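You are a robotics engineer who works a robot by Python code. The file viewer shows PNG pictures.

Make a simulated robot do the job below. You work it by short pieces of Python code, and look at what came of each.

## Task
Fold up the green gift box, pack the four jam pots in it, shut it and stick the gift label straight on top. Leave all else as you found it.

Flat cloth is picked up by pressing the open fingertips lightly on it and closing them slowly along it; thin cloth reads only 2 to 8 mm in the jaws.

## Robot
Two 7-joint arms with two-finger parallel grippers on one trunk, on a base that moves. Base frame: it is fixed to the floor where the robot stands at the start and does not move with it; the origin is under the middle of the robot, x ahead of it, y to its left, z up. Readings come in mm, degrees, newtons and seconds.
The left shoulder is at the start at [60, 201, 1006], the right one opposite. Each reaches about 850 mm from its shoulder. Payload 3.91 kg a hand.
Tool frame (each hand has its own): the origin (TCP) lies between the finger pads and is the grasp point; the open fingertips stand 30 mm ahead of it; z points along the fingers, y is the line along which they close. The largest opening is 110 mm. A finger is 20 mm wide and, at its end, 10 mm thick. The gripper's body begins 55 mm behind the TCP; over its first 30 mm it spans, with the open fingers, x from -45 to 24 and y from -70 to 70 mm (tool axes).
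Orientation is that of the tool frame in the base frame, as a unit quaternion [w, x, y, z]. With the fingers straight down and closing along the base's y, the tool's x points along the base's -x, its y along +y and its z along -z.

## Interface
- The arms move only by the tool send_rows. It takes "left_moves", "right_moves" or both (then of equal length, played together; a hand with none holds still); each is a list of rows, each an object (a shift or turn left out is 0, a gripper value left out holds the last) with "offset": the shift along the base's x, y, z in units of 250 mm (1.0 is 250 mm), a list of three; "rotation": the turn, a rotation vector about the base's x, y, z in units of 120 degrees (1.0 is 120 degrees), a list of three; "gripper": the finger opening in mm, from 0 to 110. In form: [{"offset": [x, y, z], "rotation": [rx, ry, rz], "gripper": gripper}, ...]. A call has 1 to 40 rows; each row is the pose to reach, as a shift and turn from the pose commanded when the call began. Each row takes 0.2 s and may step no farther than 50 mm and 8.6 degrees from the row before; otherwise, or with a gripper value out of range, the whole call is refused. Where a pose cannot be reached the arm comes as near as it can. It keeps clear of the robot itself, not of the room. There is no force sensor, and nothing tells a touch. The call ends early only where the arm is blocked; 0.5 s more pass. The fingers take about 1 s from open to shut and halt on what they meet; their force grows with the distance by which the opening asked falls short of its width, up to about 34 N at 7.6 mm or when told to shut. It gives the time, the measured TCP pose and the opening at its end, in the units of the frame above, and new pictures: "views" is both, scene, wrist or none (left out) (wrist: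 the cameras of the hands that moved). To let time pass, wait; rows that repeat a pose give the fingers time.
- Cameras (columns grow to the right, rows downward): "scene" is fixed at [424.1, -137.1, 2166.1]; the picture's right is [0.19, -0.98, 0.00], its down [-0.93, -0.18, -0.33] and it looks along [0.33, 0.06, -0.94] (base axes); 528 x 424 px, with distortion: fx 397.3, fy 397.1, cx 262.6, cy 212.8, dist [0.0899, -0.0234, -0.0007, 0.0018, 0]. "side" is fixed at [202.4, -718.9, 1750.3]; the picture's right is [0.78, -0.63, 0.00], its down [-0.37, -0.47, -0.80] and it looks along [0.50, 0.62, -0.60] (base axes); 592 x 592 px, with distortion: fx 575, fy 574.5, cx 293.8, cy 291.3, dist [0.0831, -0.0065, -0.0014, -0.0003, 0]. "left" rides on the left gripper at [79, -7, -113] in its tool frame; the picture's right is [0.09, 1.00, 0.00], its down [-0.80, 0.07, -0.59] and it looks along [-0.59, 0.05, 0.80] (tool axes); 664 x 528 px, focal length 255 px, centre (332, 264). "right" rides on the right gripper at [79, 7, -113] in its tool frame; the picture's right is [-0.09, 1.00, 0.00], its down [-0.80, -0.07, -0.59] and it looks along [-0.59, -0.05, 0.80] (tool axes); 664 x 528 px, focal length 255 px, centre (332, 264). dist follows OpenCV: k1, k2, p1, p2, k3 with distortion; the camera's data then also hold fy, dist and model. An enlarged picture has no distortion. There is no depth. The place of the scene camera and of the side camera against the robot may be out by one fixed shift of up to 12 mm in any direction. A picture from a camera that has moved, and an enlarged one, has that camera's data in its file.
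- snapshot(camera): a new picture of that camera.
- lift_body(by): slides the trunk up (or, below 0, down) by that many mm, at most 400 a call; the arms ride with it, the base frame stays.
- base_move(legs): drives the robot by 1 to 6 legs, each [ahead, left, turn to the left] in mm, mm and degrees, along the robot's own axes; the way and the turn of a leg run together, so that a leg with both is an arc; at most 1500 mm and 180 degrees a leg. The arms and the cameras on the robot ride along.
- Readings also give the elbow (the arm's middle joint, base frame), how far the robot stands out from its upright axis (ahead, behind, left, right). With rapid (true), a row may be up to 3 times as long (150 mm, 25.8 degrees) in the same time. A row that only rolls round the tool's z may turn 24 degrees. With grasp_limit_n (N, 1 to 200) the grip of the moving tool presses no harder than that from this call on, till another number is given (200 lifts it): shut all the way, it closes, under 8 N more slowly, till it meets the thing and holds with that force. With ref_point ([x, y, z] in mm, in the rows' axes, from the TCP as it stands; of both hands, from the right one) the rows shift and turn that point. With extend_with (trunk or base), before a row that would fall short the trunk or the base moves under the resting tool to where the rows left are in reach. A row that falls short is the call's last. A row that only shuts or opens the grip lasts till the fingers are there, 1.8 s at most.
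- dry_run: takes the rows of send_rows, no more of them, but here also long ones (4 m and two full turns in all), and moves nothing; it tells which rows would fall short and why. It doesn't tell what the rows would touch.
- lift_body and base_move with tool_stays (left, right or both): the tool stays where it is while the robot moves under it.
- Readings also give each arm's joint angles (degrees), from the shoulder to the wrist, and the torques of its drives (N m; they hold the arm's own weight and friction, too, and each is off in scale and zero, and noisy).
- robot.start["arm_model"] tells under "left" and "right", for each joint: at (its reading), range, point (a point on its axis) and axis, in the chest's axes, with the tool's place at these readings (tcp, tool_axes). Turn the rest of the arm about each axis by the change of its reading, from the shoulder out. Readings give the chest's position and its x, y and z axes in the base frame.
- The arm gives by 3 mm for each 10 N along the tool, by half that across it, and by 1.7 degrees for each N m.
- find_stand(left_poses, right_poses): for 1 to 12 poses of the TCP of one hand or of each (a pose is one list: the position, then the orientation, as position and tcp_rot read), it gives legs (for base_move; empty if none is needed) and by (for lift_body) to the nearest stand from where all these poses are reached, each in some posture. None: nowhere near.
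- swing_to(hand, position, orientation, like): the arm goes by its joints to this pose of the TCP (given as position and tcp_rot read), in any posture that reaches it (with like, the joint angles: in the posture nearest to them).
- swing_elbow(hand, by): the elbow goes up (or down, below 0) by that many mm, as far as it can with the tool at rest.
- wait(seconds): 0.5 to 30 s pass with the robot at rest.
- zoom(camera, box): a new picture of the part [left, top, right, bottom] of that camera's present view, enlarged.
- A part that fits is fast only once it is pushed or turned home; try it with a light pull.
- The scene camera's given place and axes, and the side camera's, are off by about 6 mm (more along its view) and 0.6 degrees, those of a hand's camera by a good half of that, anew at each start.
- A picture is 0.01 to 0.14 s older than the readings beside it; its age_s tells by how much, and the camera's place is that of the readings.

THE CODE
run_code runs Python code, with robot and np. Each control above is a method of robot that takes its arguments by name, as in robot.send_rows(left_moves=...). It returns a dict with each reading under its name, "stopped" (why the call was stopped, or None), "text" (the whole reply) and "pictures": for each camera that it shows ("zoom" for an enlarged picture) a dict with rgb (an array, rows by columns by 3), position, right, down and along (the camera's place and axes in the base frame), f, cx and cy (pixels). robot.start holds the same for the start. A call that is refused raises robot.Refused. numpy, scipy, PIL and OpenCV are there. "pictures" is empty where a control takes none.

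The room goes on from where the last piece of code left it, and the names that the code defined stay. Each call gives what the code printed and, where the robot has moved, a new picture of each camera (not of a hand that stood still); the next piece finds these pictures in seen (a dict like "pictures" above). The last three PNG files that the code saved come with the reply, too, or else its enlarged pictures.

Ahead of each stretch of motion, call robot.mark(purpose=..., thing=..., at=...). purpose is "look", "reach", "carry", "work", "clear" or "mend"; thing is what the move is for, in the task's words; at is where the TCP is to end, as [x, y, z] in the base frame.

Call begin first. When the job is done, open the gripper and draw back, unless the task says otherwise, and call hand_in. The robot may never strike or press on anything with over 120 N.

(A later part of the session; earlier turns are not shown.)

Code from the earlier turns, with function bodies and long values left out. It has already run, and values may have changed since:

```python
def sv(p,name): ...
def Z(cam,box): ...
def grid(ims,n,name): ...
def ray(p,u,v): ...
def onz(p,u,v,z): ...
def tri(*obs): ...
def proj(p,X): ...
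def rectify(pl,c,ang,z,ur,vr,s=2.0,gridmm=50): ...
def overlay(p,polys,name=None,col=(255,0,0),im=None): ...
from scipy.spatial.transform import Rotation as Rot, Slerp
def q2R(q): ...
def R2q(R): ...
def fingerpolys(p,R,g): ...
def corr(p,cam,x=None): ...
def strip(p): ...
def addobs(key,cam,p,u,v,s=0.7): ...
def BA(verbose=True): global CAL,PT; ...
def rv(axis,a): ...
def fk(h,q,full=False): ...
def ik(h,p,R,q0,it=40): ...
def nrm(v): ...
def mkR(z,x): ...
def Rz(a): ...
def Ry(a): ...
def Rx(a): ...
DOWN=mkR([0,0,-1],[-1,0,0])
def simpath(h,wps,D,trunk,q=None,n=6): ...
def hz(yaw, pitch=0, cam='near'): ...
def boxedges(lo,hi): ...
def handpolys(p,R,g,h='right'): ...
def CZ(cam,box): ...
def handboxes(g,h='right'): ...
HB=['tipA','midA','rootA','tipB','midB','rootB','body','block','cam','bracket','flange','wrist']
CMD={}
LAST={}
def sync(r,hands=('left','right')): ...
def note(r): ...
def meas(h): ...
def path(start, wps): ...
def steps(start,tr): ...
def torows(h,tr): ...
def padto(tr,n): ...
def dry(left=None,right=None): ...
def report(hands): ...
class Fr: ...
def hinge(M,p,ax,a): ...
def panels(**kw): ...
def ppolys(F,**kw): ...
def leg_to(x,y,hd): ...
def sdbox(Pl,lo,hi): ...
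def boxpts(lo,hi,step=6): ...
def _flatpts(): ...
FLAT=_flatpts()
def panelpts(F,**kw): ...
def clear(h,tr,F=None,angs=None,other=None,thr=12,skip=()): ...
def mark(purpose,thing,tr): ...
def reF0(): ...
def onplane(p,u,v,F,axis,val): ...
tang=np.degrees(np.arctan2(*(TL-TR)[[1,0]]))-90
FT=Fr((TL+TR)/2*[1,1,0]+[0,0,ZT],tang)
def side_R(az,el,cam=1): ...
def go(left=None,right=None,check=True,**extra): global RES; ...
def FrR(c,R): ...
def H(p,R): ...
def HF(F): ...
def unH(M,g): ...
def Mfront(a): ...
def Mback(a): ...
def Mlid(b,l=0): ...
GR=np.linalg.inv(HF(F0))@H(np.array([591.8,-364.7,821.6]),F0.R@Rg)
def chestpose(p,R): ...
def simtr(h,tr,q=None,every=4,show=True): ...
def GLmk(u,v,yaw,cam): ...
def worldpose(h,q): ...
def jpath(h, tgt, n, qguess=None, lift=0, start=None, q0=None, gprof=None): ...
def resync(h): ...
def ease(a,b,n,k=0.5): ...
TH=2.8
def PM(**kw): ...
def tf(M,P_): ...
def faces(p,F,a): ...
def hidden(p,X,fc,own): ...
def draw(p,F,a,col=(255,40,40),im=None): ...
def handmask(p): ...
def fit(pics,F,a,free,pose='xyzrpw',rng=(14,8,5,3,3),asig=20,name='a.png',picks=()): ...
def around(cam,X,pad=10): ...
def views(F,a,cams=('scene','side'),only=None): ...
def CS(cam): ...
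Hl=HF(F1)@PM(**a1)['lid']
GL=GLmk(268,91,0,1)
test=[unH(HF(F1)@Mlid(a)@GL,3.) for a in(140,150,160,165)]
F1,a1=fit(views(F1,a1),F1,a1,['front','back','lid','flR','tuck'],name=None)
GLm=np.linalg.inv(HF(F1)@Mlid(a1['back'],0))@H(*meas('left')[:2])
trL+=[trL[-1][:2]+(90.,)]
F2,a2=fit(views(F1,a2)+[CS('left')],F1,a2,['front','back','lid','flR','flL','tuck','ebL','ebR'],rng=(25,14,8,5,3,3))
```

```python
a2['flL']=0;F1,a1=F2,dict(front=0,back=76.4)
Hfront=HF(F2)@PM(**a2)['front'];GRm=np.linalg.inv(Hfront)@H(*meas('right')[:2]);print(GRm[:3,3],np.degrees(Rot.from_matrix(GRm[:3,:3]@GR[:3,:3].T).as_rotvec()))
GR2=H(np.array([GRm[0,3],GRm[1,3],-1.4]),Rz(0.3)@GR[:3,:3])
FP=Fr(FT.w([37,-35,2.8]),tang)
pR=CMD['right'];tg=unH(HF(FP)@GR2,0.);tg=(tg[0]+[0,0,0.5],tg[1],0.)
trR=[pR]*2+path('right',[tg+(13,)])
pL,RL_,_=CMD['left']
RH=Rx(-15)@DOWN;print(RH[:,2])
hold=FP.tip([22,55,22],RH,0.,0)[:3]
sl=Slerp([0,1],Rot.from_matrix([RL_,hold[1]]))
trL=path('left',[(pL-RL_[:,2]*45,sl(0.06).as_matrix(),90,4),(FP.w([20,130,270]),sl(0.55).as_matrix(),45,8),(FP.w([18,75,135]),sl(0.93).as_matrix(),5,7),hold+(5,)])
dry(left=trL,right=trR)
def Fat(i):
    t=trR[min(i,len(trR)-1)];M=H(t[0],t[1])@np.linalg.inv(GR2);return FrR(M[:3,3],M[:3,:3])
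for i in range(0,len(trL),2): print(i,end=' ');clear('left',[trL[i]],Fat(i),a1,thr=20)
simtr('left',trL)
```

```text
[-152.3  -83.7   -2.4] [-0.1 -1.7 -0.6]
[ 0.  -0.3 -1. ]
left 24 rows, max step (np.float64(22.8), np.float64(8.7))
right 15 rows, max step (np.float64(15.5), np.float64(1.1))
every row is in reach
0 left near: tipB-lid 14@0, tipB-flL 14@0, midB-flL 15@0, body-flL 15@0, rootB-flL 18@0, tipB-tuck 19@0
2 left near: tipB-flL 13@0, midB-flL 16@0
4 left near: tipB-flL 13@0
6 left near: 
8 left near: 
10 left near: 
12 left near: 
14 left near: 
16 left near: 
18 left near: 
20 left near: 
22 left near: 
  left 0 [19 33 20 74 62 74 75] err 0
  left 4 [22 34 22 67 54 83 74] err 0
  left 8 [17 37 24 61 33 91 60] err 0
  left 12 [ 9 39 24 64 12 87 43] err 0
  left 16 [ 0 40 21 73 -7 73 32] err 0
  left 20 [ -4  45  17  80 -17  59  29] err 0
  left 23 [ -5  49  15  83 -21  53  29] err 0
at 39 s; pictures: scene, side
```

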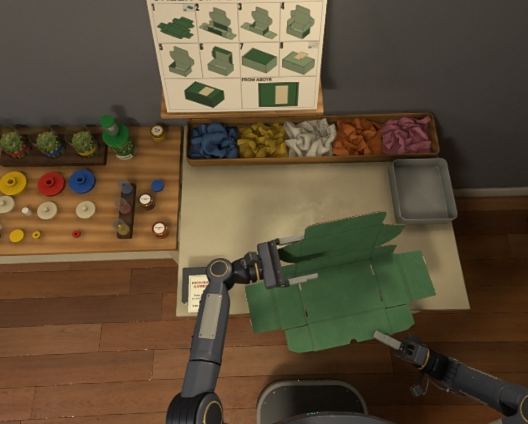

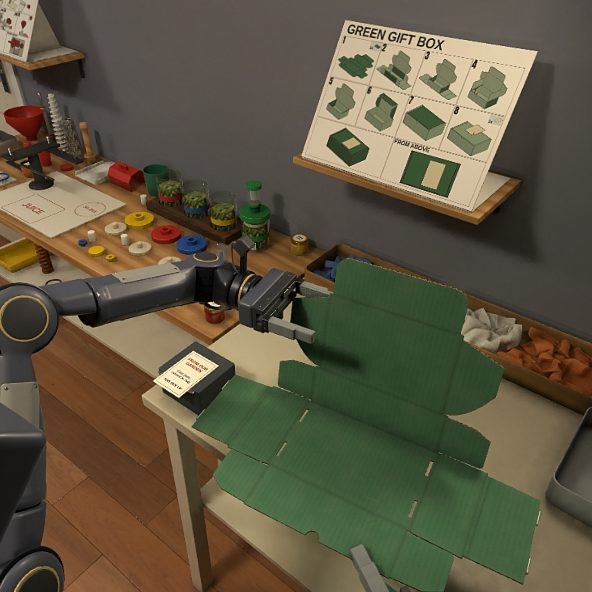

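```python
trL=path('left',[(pL-RL_[:,2]*60,sl(0.04).as_matrix(),100,4),(FP.w([15,135,270]),sl(0.52).as_matrix(),50,8),(FP.w([18,75,130]),sl(0.93).as_matrix(),5,7),FP.tip([22,55,12],RH,0.,6)])
print(steps('left',trL))
mark('carry','green gift box',trR);go(left=trL,right=trR)
FB,aB=fit(views(FP,a1)+[CS('left')],FP,a1,['front','back','lid','flR','tuck','ebL','ebR'],pose='xyzw');print(FP.c,FP.ang)
```

```text
(np.float64(24.3), np.float64(8.7))
Traceback (most recent call last):
  File "code37", line 3, in <module>
    mark('carry','green gift box',trR);go(left=trL,right=trR)
                                       ~~^^^^^^^^^^^^^^^^^^^^
  File "code24", line 9, in go
    s=steps(h,t);assert s[0]<=50 and s[1]<=(24 if extra.pop('roll',False) else 8.6),(h,s)
                        ^^^^^^^^^^^^^^^^^^^^^^^^^^^^^^^^^^^^^^^^^^^^^^^^^^^^^^^^^^^
AssertionError: ('left', (np.float64(24.3), np.float64(8.7)))
at 39 s; pictures: none, as the robot has not moved
```

```python
def retime(T_,vmax=46,wmax=8.2):
    A_={h:[CMD[h]]+list(t) for h,t in T_.items()};n=len(next(iter(T_.values())))
    c=np.ones(n)
    for a in A_.values():
        for i in range(n): c[i]=max(c[i],np.linalg.norm(a[i+1][0]-a[i][0])/vmax,np.degrees(Rot.from_matrix(a[i+1][1]@a[i][1].T).magnitude())/wmax)
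    if c.max()<=1.03: return T_
    cs=np.concatenate([[0],np.cumsum(c)]);m=int(np.ceil(cs[-1]));ss=np.interp(np.linspace(0,cs[-1],m+1)[1:],cs,np.arange(n+1));ss[-1]=n;out={}
    for h,a in A_.items():
        Rs=Slerp(np.arange(n+1),Rot.from_matrix([x[1] for x in a]))(ss).as_matrix();Y=np.array([list(x[0])+[x[2]] for x in a])
        Yi=np.stack([np.interp(ss,np.arange(n+1),Y[:,j]) for j in range(4)],1);out[h]=[(y[:3],R,float(y[3])) for y,R in zip(Yi,Rs)]
    return out
def go(left=None,right=None,check=True,**extra):
    global RES
    n=max(len(t) for t in(left,right) if t);T_=retime({h:padto(t,n) for h,t in(('left',left),('right',right)) if t});n=len(next(iter(T_.values())))
    if check and n>40:
        d=robot.dry_run(**{h+'_moves':torows(h,[t[i] for i in np.round(np.linspace(0,n-1,40)).astype(int)]) for h,t in T_.items()})
        if not d['text'].startswith('every row is in reach'): print(d['text']);raise RuntimeError('not in reach; nothing run')
    for i in range(0,n,40):
        rows={h+'_moves':torows(h,t[i:i+40]) for h,t in T_.items()}
        if check and n<=40:
            d=robot.dry_run(**rows)
            if not d['text'].startswith('every row is in reach'): print(d['text']);raise RuntimeError('not in reach; nothing run')
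        RES=r=robot.send_rows(**rows,**extra);note(r)
        for h,t in T_.items(): CMD[h]=t[i:i+40][-1]
        far=max(np.linalg.norm(meas(h)[0]-CMD[h][0]) for h in T_)
        if r['stopped'] or far>14:
            print('STOPPED',r['stopped']);print(r['text']);report(T_);raise RuntimeError('stopped')
    print('t',r['time_s'],'rows',n);report(T_);return r
go(left=trL,right=trR)
FB,aB=fit(views(FP,a1)+[CS('left')],FP,a1,['front','back','lid','flR','tuck','ebL','ebR'],pose='xyzw');print(FP.c,FP.ang)
```

```text
t 45.4 rows 26
left p [ 662.1 -259.7  863.9] dp [-0.6 -0.1 -0.1] dR [-0.3  0.1 -0.1] g 0.0 q [ -9  48   9  84 -14  50  24] tau [-7.25, -10.21, 2.01, -4.97, 0.31, -0.12, 0.02]
right p [ 522.4 -440.   823. ] dp [-1.8  0.3  0.9] dR [ 0.1  0.2 -0. ] g 2.9 q [  28   64   -8  133   99   84 -118] tau [-3.5, -11.56, 1.84, 2.87, -0.57, 1.15, 0.07]
fit: n 558 med 0.54 c [ 651.3 -322.9  825.4] rpy [ 0.   0.  13.1] {'front': (-0.3, 41), 'back': (60.7, 0), 'lid': (1.6, 0), 'flR': (-1.4, 51), 'tuck': (-1.1, 68), 'ebL': (0.6, 15), 'ebR': (-1.0, 74)}
[ 654.8 -325.6  823. ] 12.49043728953589
at 45 s; pictures: scene, right, left, side, a.png
```

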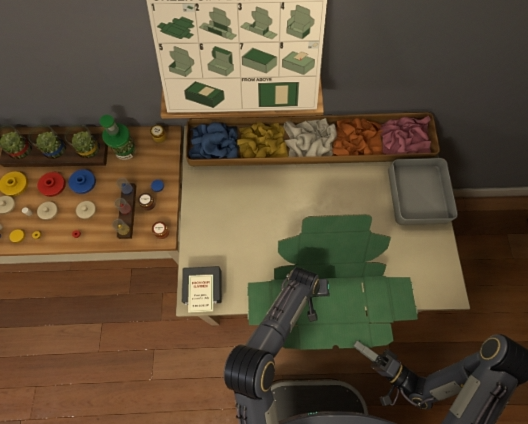

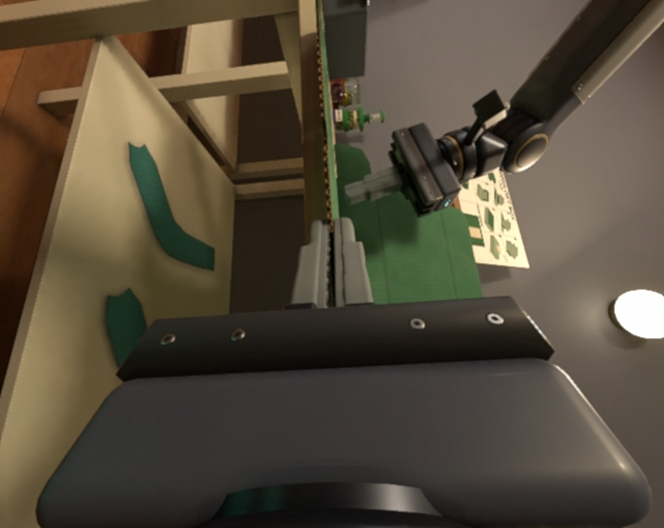

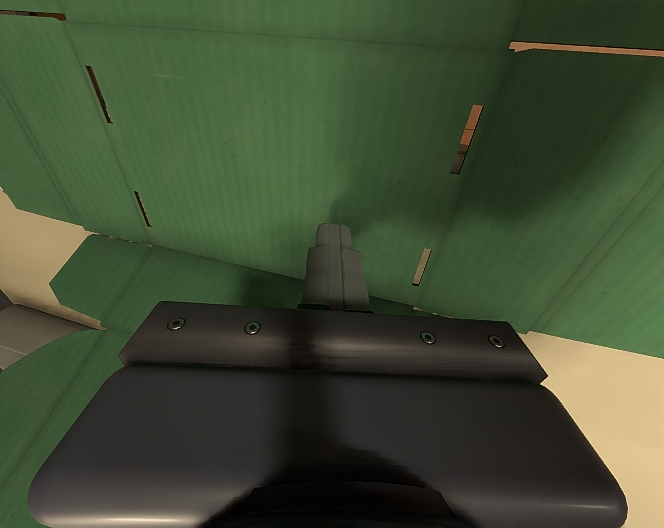

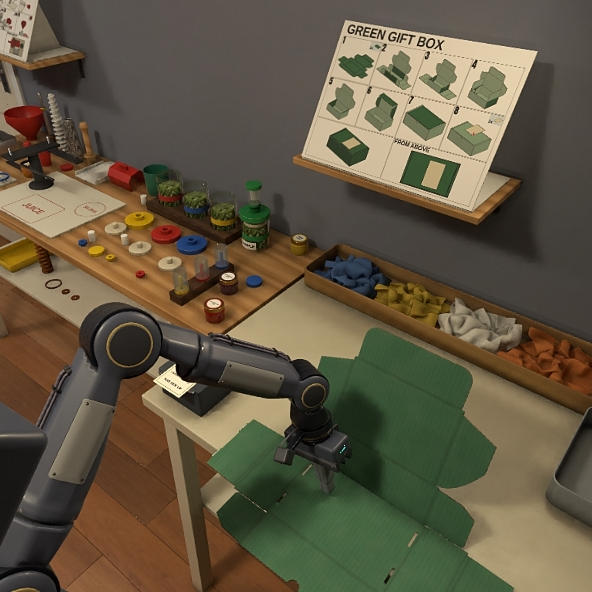

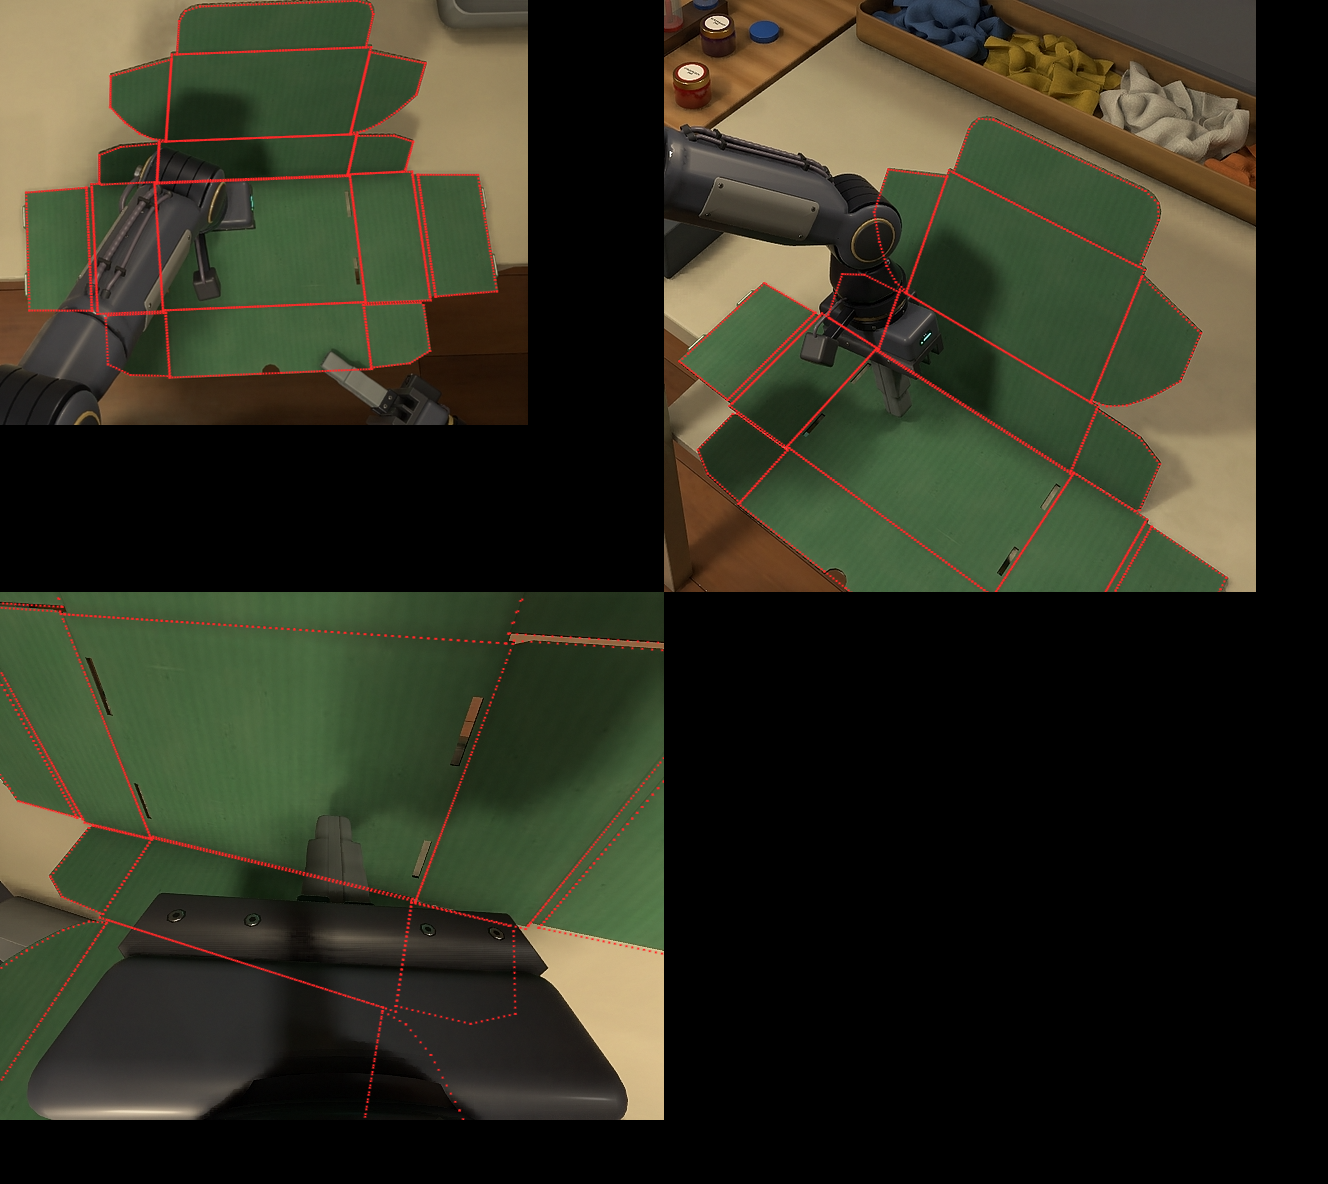

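```python
t0=np.array(LAST['left_joint torques'])
FB.c[2]=823.0
trL=path('left',[FB.tip([22,55,-1.5],RH,0.,4)])
mark('work','green gift box',trL);go(left=trL)
def force(h,tau0):
    q=np.array(LAST[h+'_joint angles']);t,R,ps,ax=fk(h,q,True);Jv=np.cross(ax,t+30*R[:,2]-ps)/1000
    f=np.linalg.lstsq(Jv,-(np.array(LAST[h+'_joint torques'])-tau0),rcond=None)[0];return np.array(LAST['chest axes']).T@f
print(force('left',t0), FB.l(meas('left')[0]+30*meas('left')[1][:,2]))
```

```text
t 46.6 rows 4
left p [ 659.3 -256.6  852.9] dp [0.8 0.1 2.4] dR [-0.2 -0.2 -0.1] g 0.0 q [ -8  49   8  85 -14  48  24] tau [-5.8, -7.02, 0.04, -3.07, 0.0, 0.02, 0.04]
[ 0.4 -1.   7.3] [22.8 54.8  1. ]
at 47 s; pictures: scene, left, side
```

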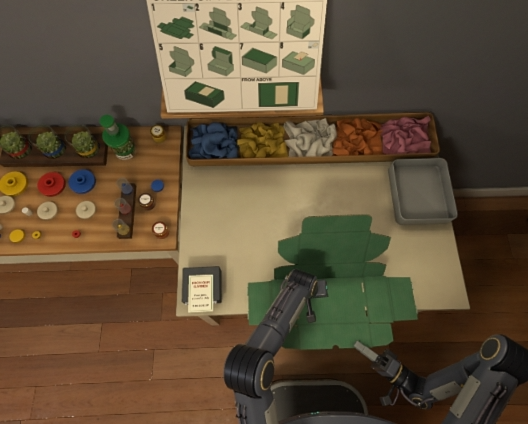

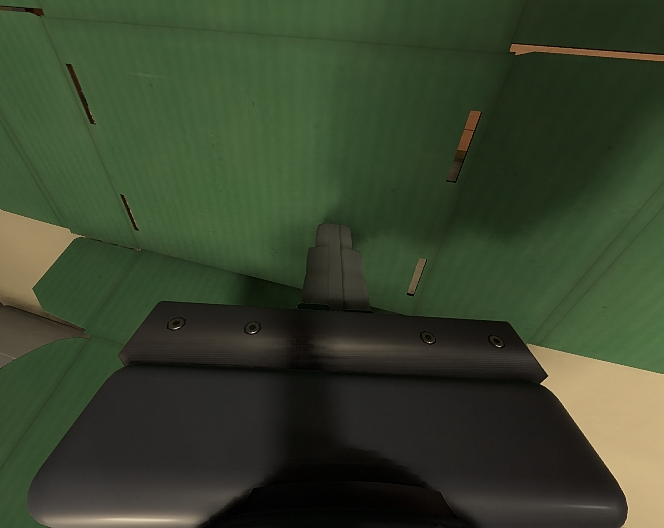

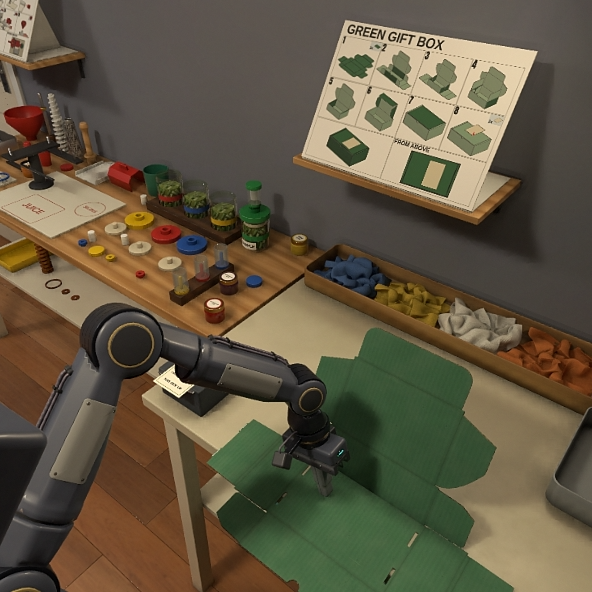

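```python
resync('right')
Gm=np.linalg.inv(HF(FB))@H(*meas('right')[:2]);print(Gm[:3,3])
FH=Fr(FB.c+[0,0,0.5],FB.ang)
Gm=np.linalg.inv(HF(FH))@H(*meas('right')[:2])
trR=[unH(HF(FH)@Mfront(a)@Gm,0.) for a in list(ease(0,90,14))+list(ease(90,70,4))];trR+=[trR[-1][:2]+(34.,)]
trL=path('left',[FB.tip([22,55,-3.2],RH,0.,2)])
clear('right',trR,other=('left',trL),thr=30)
mark('work','green gift box',trR);go(left=trL,right=trR)
aB=dict(front=68,back=61)
FB,aB=fit(views(FB,aB)+[CS('left'),CS('right')],FB,aB,['front','back','lid','efL','efR'],pose='xyw')
```

```text
[-152.2  -84.8   -0.2]
right near: 
t 51.1 rows 19
left p [ 659.3 -256.3  852.4] dp [0.8 0.4 3.6] dR [-0.4 -0.4 -0.2] g 0.0 q [ -8  49   8  85 -14  48  24] tau [-5.61, -6.12, -0.41, -1.57, 0.01, 0.38, 0.07]
right p [ 573.9 -428.7  894.8] dp [ 0.8 -0.5 -1. ] dR [-0.1 -0.   0.3] g 33.5 q [  2  27 -11 122  63  45  14] tau [-3.52, -10.67, 1.79, -3.48, 0.48, 0.87, 0.1]
fit: n 547 med 0.60 c [ 653.3 -322.3  823. ] rpy [ 0.   0.  13.4] {'front': (57.6, 77), 'back': (61.0, 0), 'lid': (0.8, 0), 'efL': (-1.3, 31), 'efR': (-15.9, 3)}
at 51 s; pictures: scene, right, side, a.png
```

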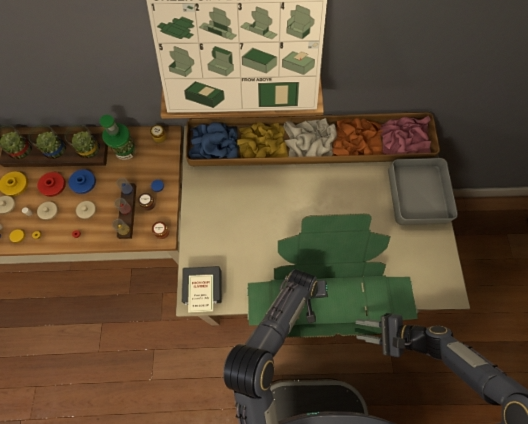

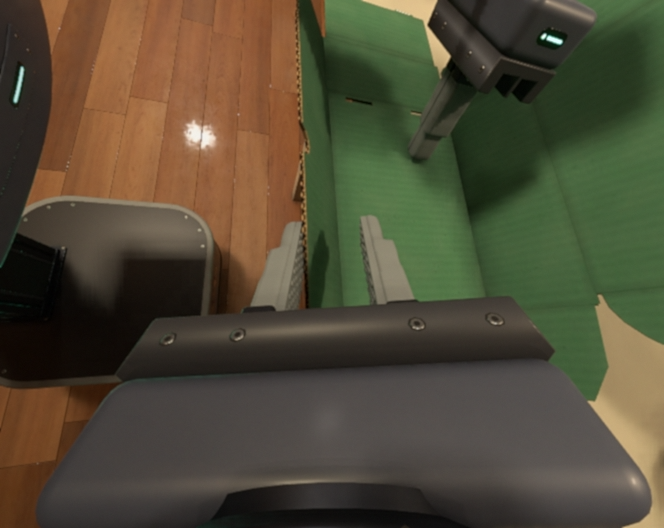

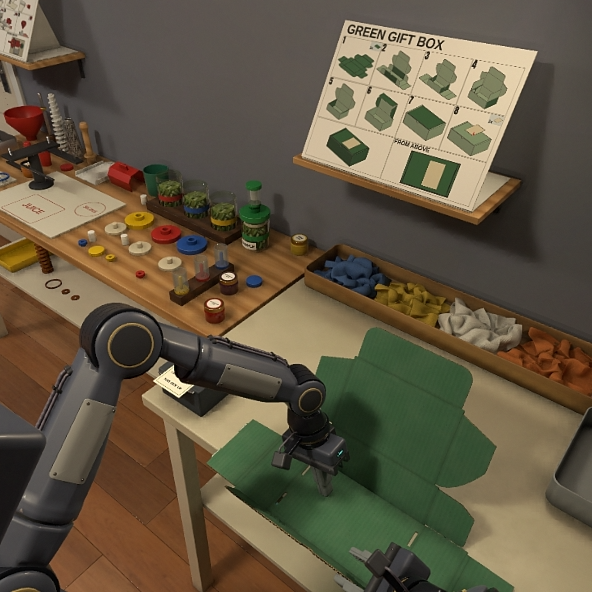

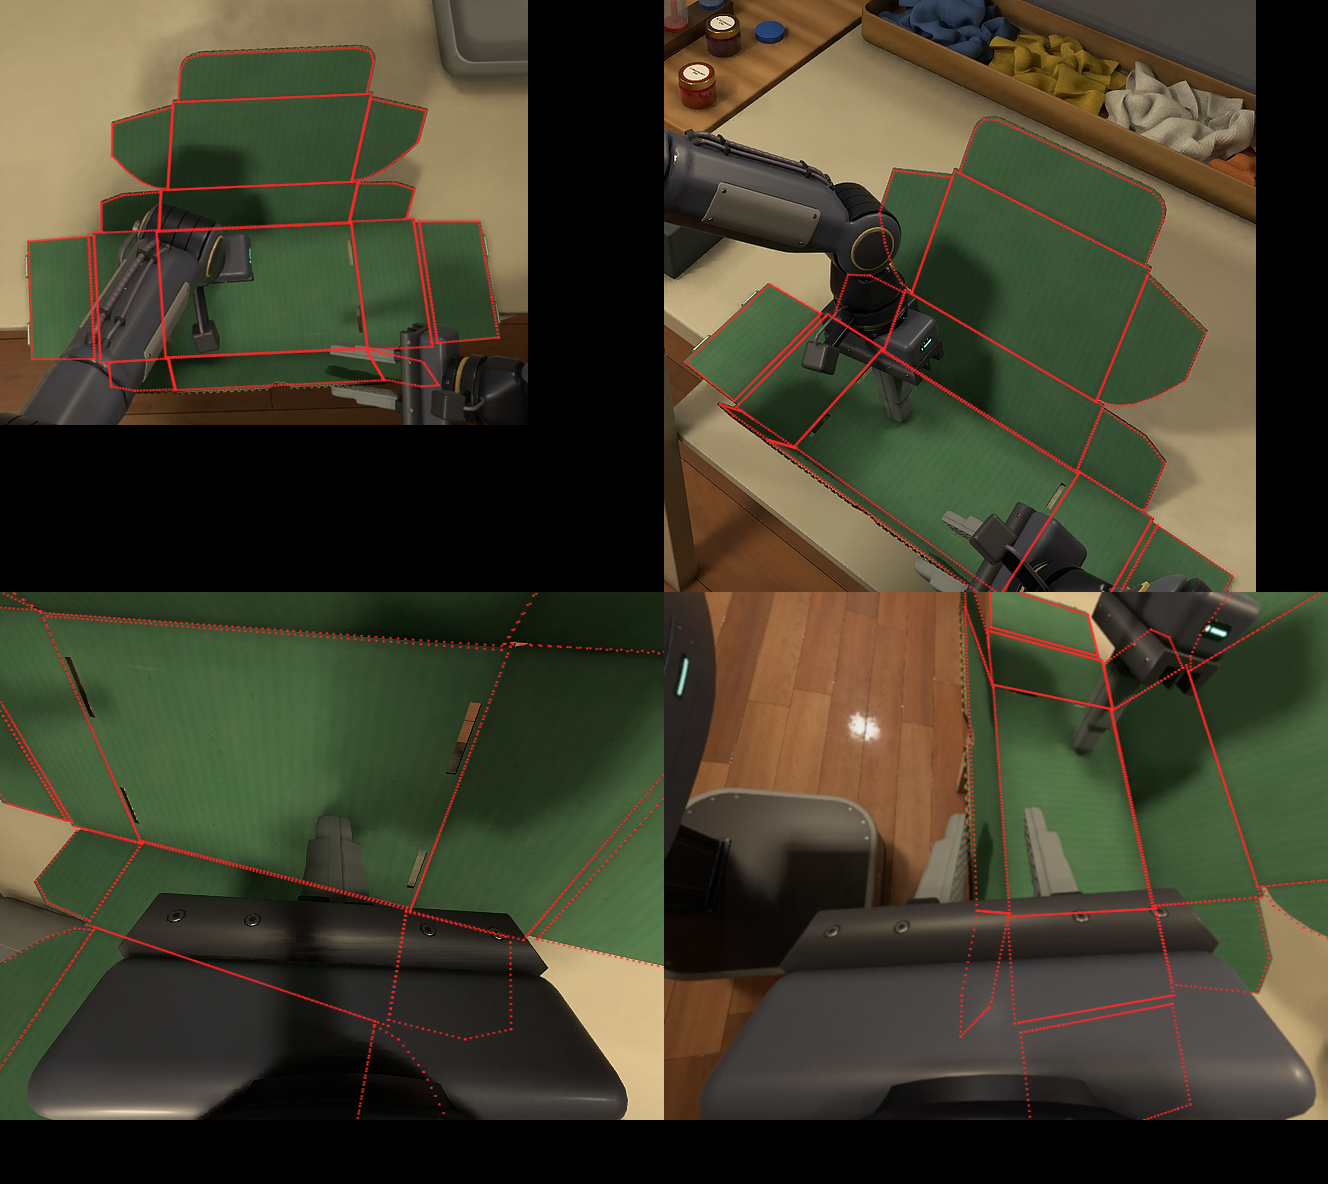

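```python
resync('right')
def inward(s,el,az=0,roll=0):
    # s=-1: hand at the box's right side, pointing left; camera up
    z=Rz(-s*90+az)@Ry(el)@np.array([1,0,0.]);return mkR(z,[0,0,1])@Rz(roll)
RE=inward(-1,25)
trR=path('right',[FB.tip([-104,-115,47],Slerp([0,1],Rot.from_matrix([FB.R.T@CMD['right'][1],RE]))(0.45).as_matrix(),50,4),FB.tip([-103,-166,34],RE,56,4)])
for th in(50,57): clear('right',trR,FB,dict(front=th,back=61),thr=6)
mark('reach','green gift box',trR);go(right=trR)
aB=dict(front=55,back=61)
FB,aB=fit(views(FB,aB)+[CS('left'),CS('right')],FB,aB,['front','back','lid','efL'],pose='xyw')
```

```text
right near: tipB-front -3@0, midB-front -3@0, midB-efR 2@1
right near: tipB-front 5@0, midB-front 5@0
t 54.0 rows 8
right p [ 598.6 -534.4  871.3] dp [ 0.6 -0.2  1.6] dR [-0.  -0.1 -0.5] g 55.6 q [ 16  40 -19 102  49  78  28] tau [-4.32, -12.66, 1.31, -3.15, 0.47, 0.98, 0.07]
fit: n 667 med 0.83 c [ 653.5 -322.5  823. ] rpy [ 0.   0.  13.9] {'front': (40.7, 95), 'back': (60.5, 0), 'lid': (1.1, 0), 'efL': (-0.6, 56)}
at 54 s; pictures: scene, right, side, a.png
```

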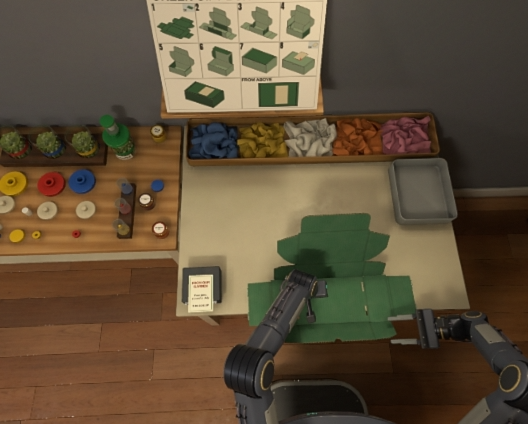

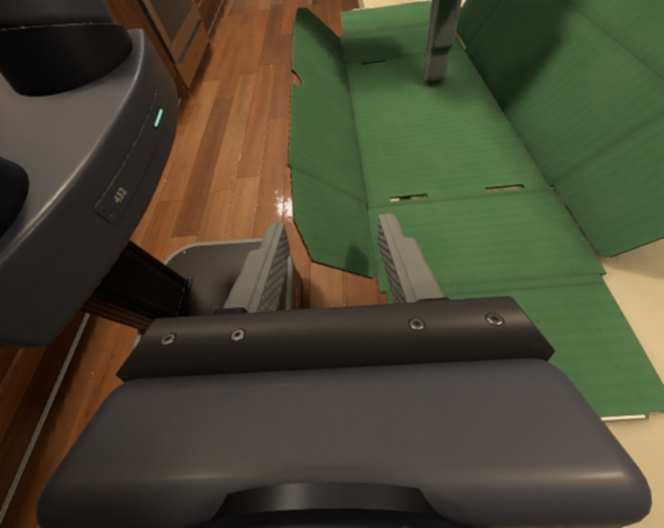

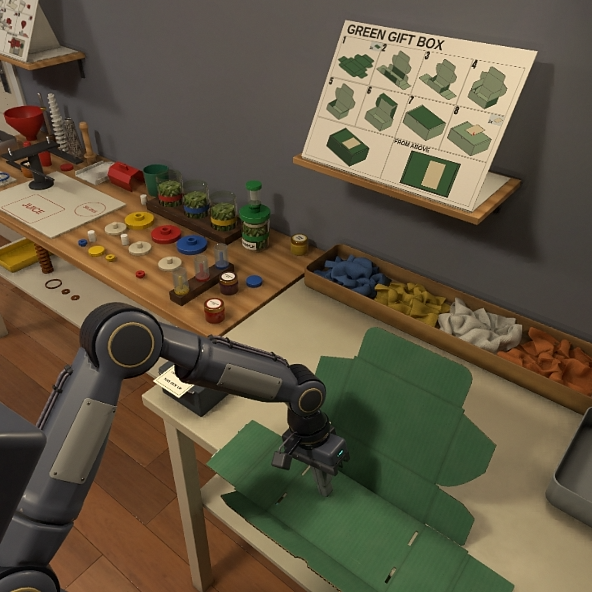

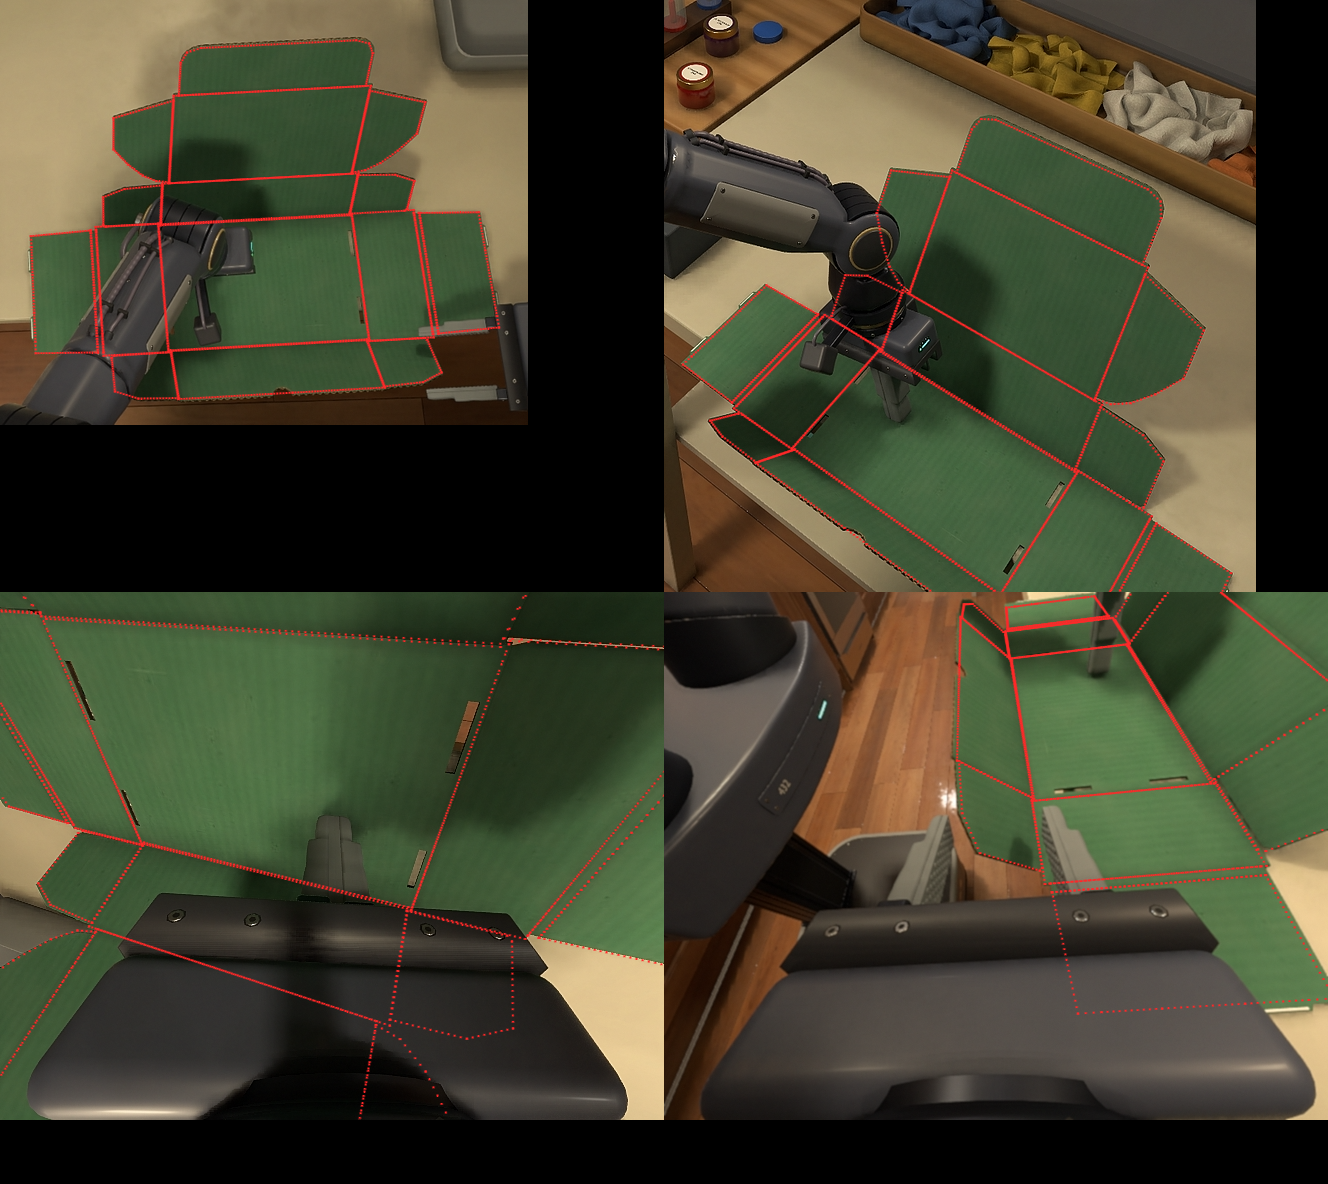

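```python
def pushangle(h,pose,F,a,key,parts,lo,hi,boxes=None):
    # smallest angle of crease `key` (>=lo) from which on the panels are ahead of the pushing finger
    p,R,g=pose;B=[b for n,b in zip(HB,handboxes(g,h)) if boxes is None or n in boxes];last=None
    for ang in np.arange(hi,lo-0.1,-1.5):
        Ms=PM(**{**a,key:ang});X=np.vstack([tf(HF(F)@Ms[n],FL3[n]) for n in parts]);Xl=(X-p)@R
        if min(sdbox(Xl,l_,h_).min() for l_,h_ in B)<0.3: return ang
    return None
FL3={}
for n,p in panels().items():
    q=FLAT[n]@p;FL3[n]=np.vstack([q,q+[0,0,-TH]])
resync('right');RP=inward(-1,42)
def ftip(th,r,w,g):
    # outer (near) finger's leading lower edge at radius r on the front wall's outer face
    t=np.radians(th);c=np.array([-74-r*np.cos(t)-1.4*np.sin(t),-w,r*np.sin(t)-1.4-1.4*np.cos(t)])
    return c+[g/2,0,0]-RP[:,0]*-10
wps=[FB.tip([-108,-120,48],Slerp([0,1],Rot.from_matrix([RE,RP]))(0.5).as_matrix(),54,3),FB.tip([-103,-70,54],RP,46,3),FB.tip(ftip(90,54,50,36),RP,36,5),FB.tip(ftip(120,54,50,30),RP,30,3),FB.tip(ftip(150,54,50,28),RP,28,3),FB.tip(ftip(171,54,50,28),RP,28,4)]
trR=path('right',wps)
print(RP[:,1])
print([pushangle('right',t,FB,aB,'front',['front','efR'],40,180,['tipB','midB','rootB']) for t in trR])
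print([pushangle('right',t,FB,aB,'front',['front','efR'],40,180,['tipA','midA','rootA','body','block']) for t in trR])
clear('right',trR,FB,dict(back=61,front=0),other=('left',[CMD['left']]),thr=25,skip=('front','efR'));dry(right=trR)
```

```text
[ 1. -0.  0.]
[None, None, None, None, np.float64(42.0), np.float64(45.0), np.float64(52.5), np.float64(61.5), np.float64(72.0), np.float64(81.0), np.float64(90.0), np.float64(99.0), np.float64(109.5), np.float64(118.5), np.float64(129.0), np.float64(141.0), np.float64(150.0), np.float64(156.0), np.float64(162.0), np.float64(168.0), np.float64(171.0)]
[np.float64(105.0), np.float64(100.5), np.float64(99.0), np.float64(97.5), np.float64(97.5), np.float64(97.5), np.float64(102.0), np.float64(108.0), np.float64(117.0), np.float64(123.0), np.float64(129.0), np.float64(133.5), np.float64(136.5), np.float64(141.0), None, None, None, np.float64(102.0), np.float64(117.0), np.float64(123.0), np.float64(127.5)]
right near: tipB-floor 9@20, tipA-floor 9@20, tipA-table 11@20, tipB-table 11@20, midA-floor 23@20, midB-floor 23@20
right 21 rows, max step (np.float64(19.8), np.float64(3.5))
every row is in reach
at 54 s; pictures: scene, side
```

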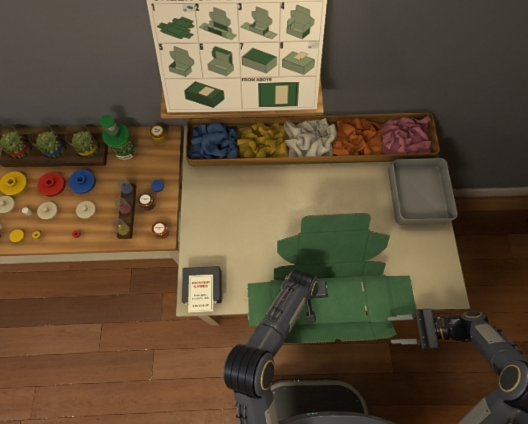

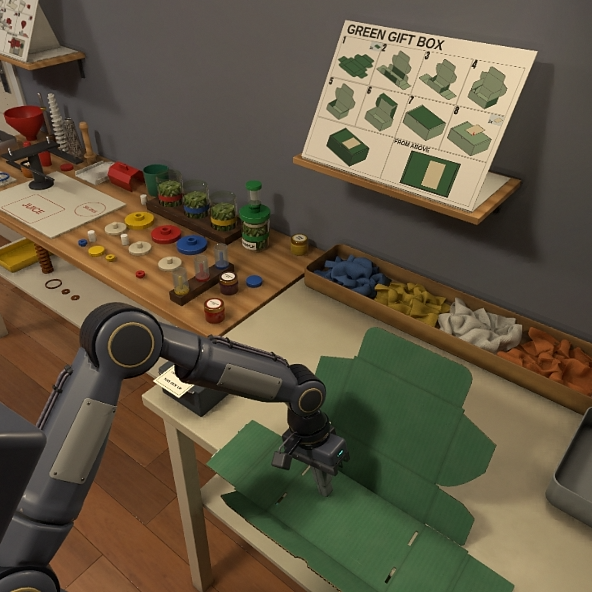

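```python
trR=path('right',wps[:5])
trL=path('left',[FB.tip([22,55,-5.8],RH,0.,2)])
mark('work','green gift box',trR);go(left=trL,right=trR)
tau=np.array(LAST['right_joint torques'])
for th in(161,171):
    if meas('right')[0][2]-CMD['right'][0][2]>5.5: break
    go(right=path('right',[FB.tip(ftip(th,54,50,28),RP,28,2)]));print(force('right',tau))
a_=dict(front=168,back=61)
F_,a_=fit(views(FB,a_)+[CS('left'),CS('right')],FB,a_,['front','back'],pose='xyw')
```

```text
t 58.2 rows 17
left p [ 659.2 -256.4  852.3] dp [-0.6 -0.1  6.1] dR [-0.4 -0.7  0.1] g 0.0 q [ -9  49   8  85 -14  47  25] tau [-6.23, -5.18, 0.26, -1.54, 0.17, 0.06, 0.05]
right p [ 653.7 -386.5  880.9] dp [-2.1  3.   3.6] dR [0.2 0.9 0.6] g 29.2 q [ -7  44 -16  94  47  60  53] tau [-3.05, -11.04, -0.04, -4.69, 0.14, -1.64, -0.19]
t 59.4 rows 2
right p [ 657.1 -386.   874.6] dp [-3.1  2.4  6.6] dR [0.9 1.2 0.5] g 29.7 q [ -6  45 -16  92  48  60  53] tau [-2.04, -6.8, -1.58, -3.79, -0.74, -3.25, -0.34]
[-2.4 -2.1 10.7]
fit: n 410 med 0.73 c [ 656.7 -320.8  823. ] rpy [ 0.   0.  14.4] {'front': (151.6, 11), 'back': (61.2, 0)}
at 60 s; pictures: scene, right, side, a.png
```

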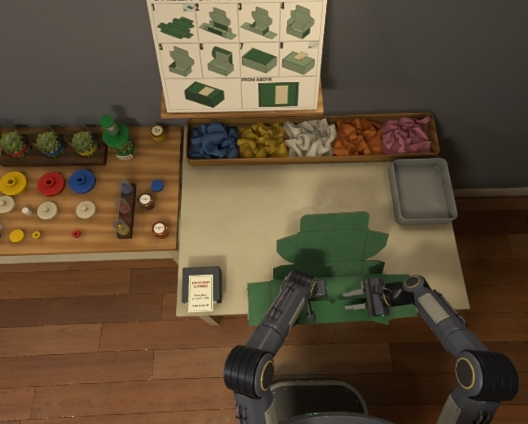

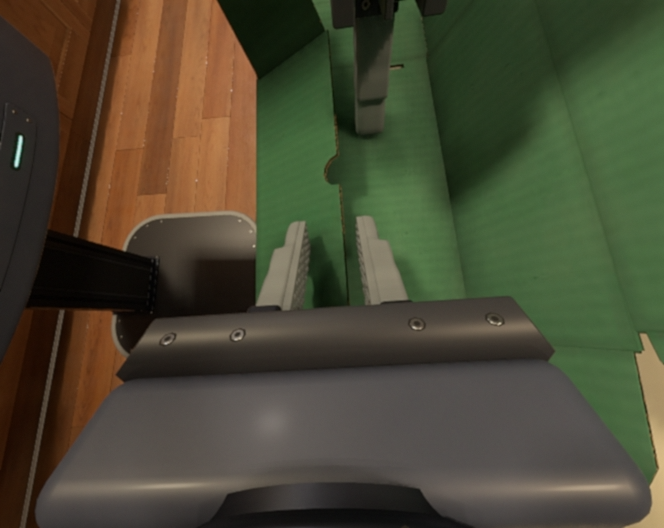

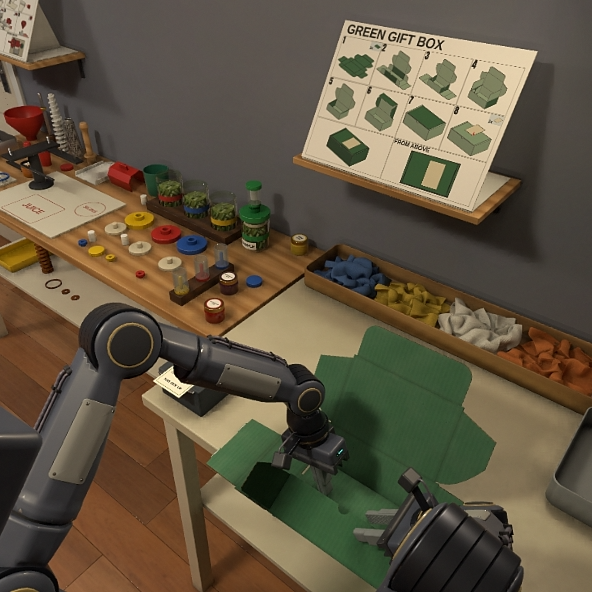

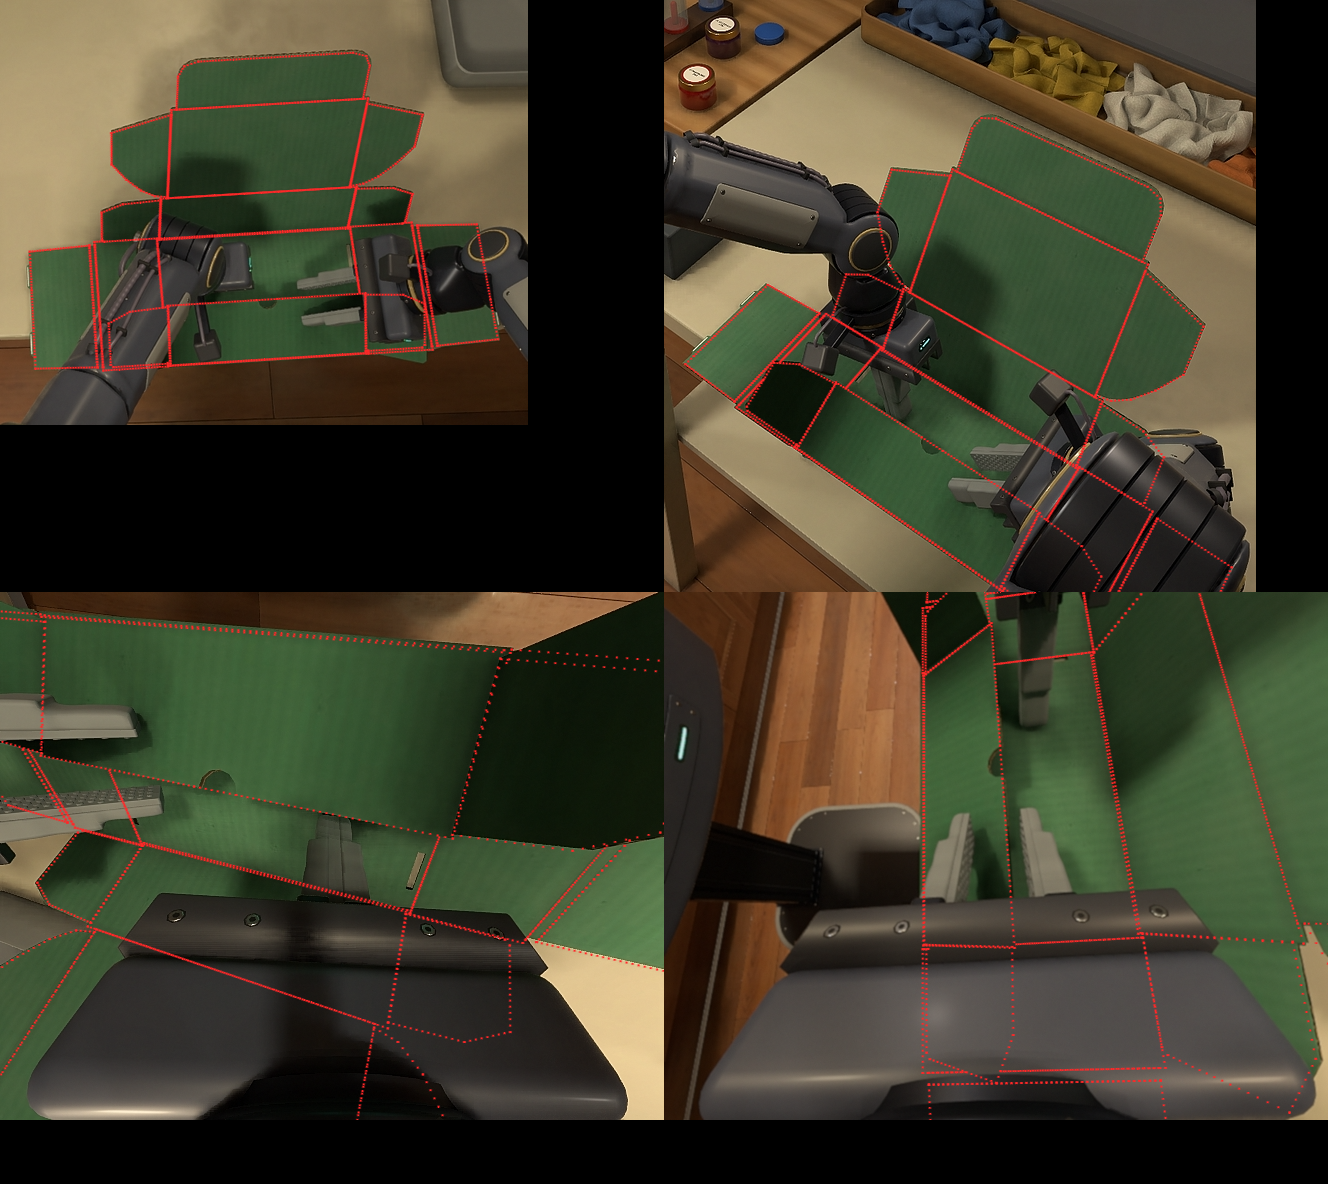

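```python
FB=F_
wps=[FB.tip(ftip(125,56,52,32),RP,32,4),FB.tip(ftip(85,54,70,44),RP,44,4),FB.tip([-92,-120,50],Slerp([0,1],Rot.from_matrix([RE,RP]))(0.5).as_matrix(),54,3),FB.tip([-92,-168,36],RE,56,4)]
trR=path('right',wps)
for th in(60,70,78): clear('right',trR[8:],FB,dict(front=th,back=61),thr=6)
mark('work','green gift box',trR);go(right=trR)
aB=dict(front=68,back=61)
FB,aB=fit(views(FB,aB)+[CS('left'),CS('right')],FB,aB,['front','back','lid','efL','efR','oL','oR'],pose='xyw')
```

```text
right near: tipB-front -2@1, tipB-efR -1@1, midB-efR -0@1, midB-front 2@0
right near: tipB-front -5@0, midB-front -3@0, midB-efR 5@0
right near: midB-front 4@0, tipB-front 4@0, midB-efR 6@0
t 64.3 rows 15
right p [ 615.3 -531.2  871.1] dp [-0.7  1.5 -0.6] dR [0.4 0.  0.2] g 58.4 q [ 16  42 -18  98  48  80  30] tau [-3.9, -13.43, 1.03, -3.31, 0.45, 1.03, -0.01]
fit: n 583 med 0.64 c [ 656.9 -321.1  823. ] rpy [ 0.   0.  14.6] {'front': (81.1, 34), 'back': (60.8, 0), 'lid': (0.3, 0), 'efL': (-7.1, 23), 'efR': (-21.4, 32), 'oL': (0.7, 14), 'oR': (-0.7, 45)}
at 64 s; pictures: scene, right, side, a.png
```

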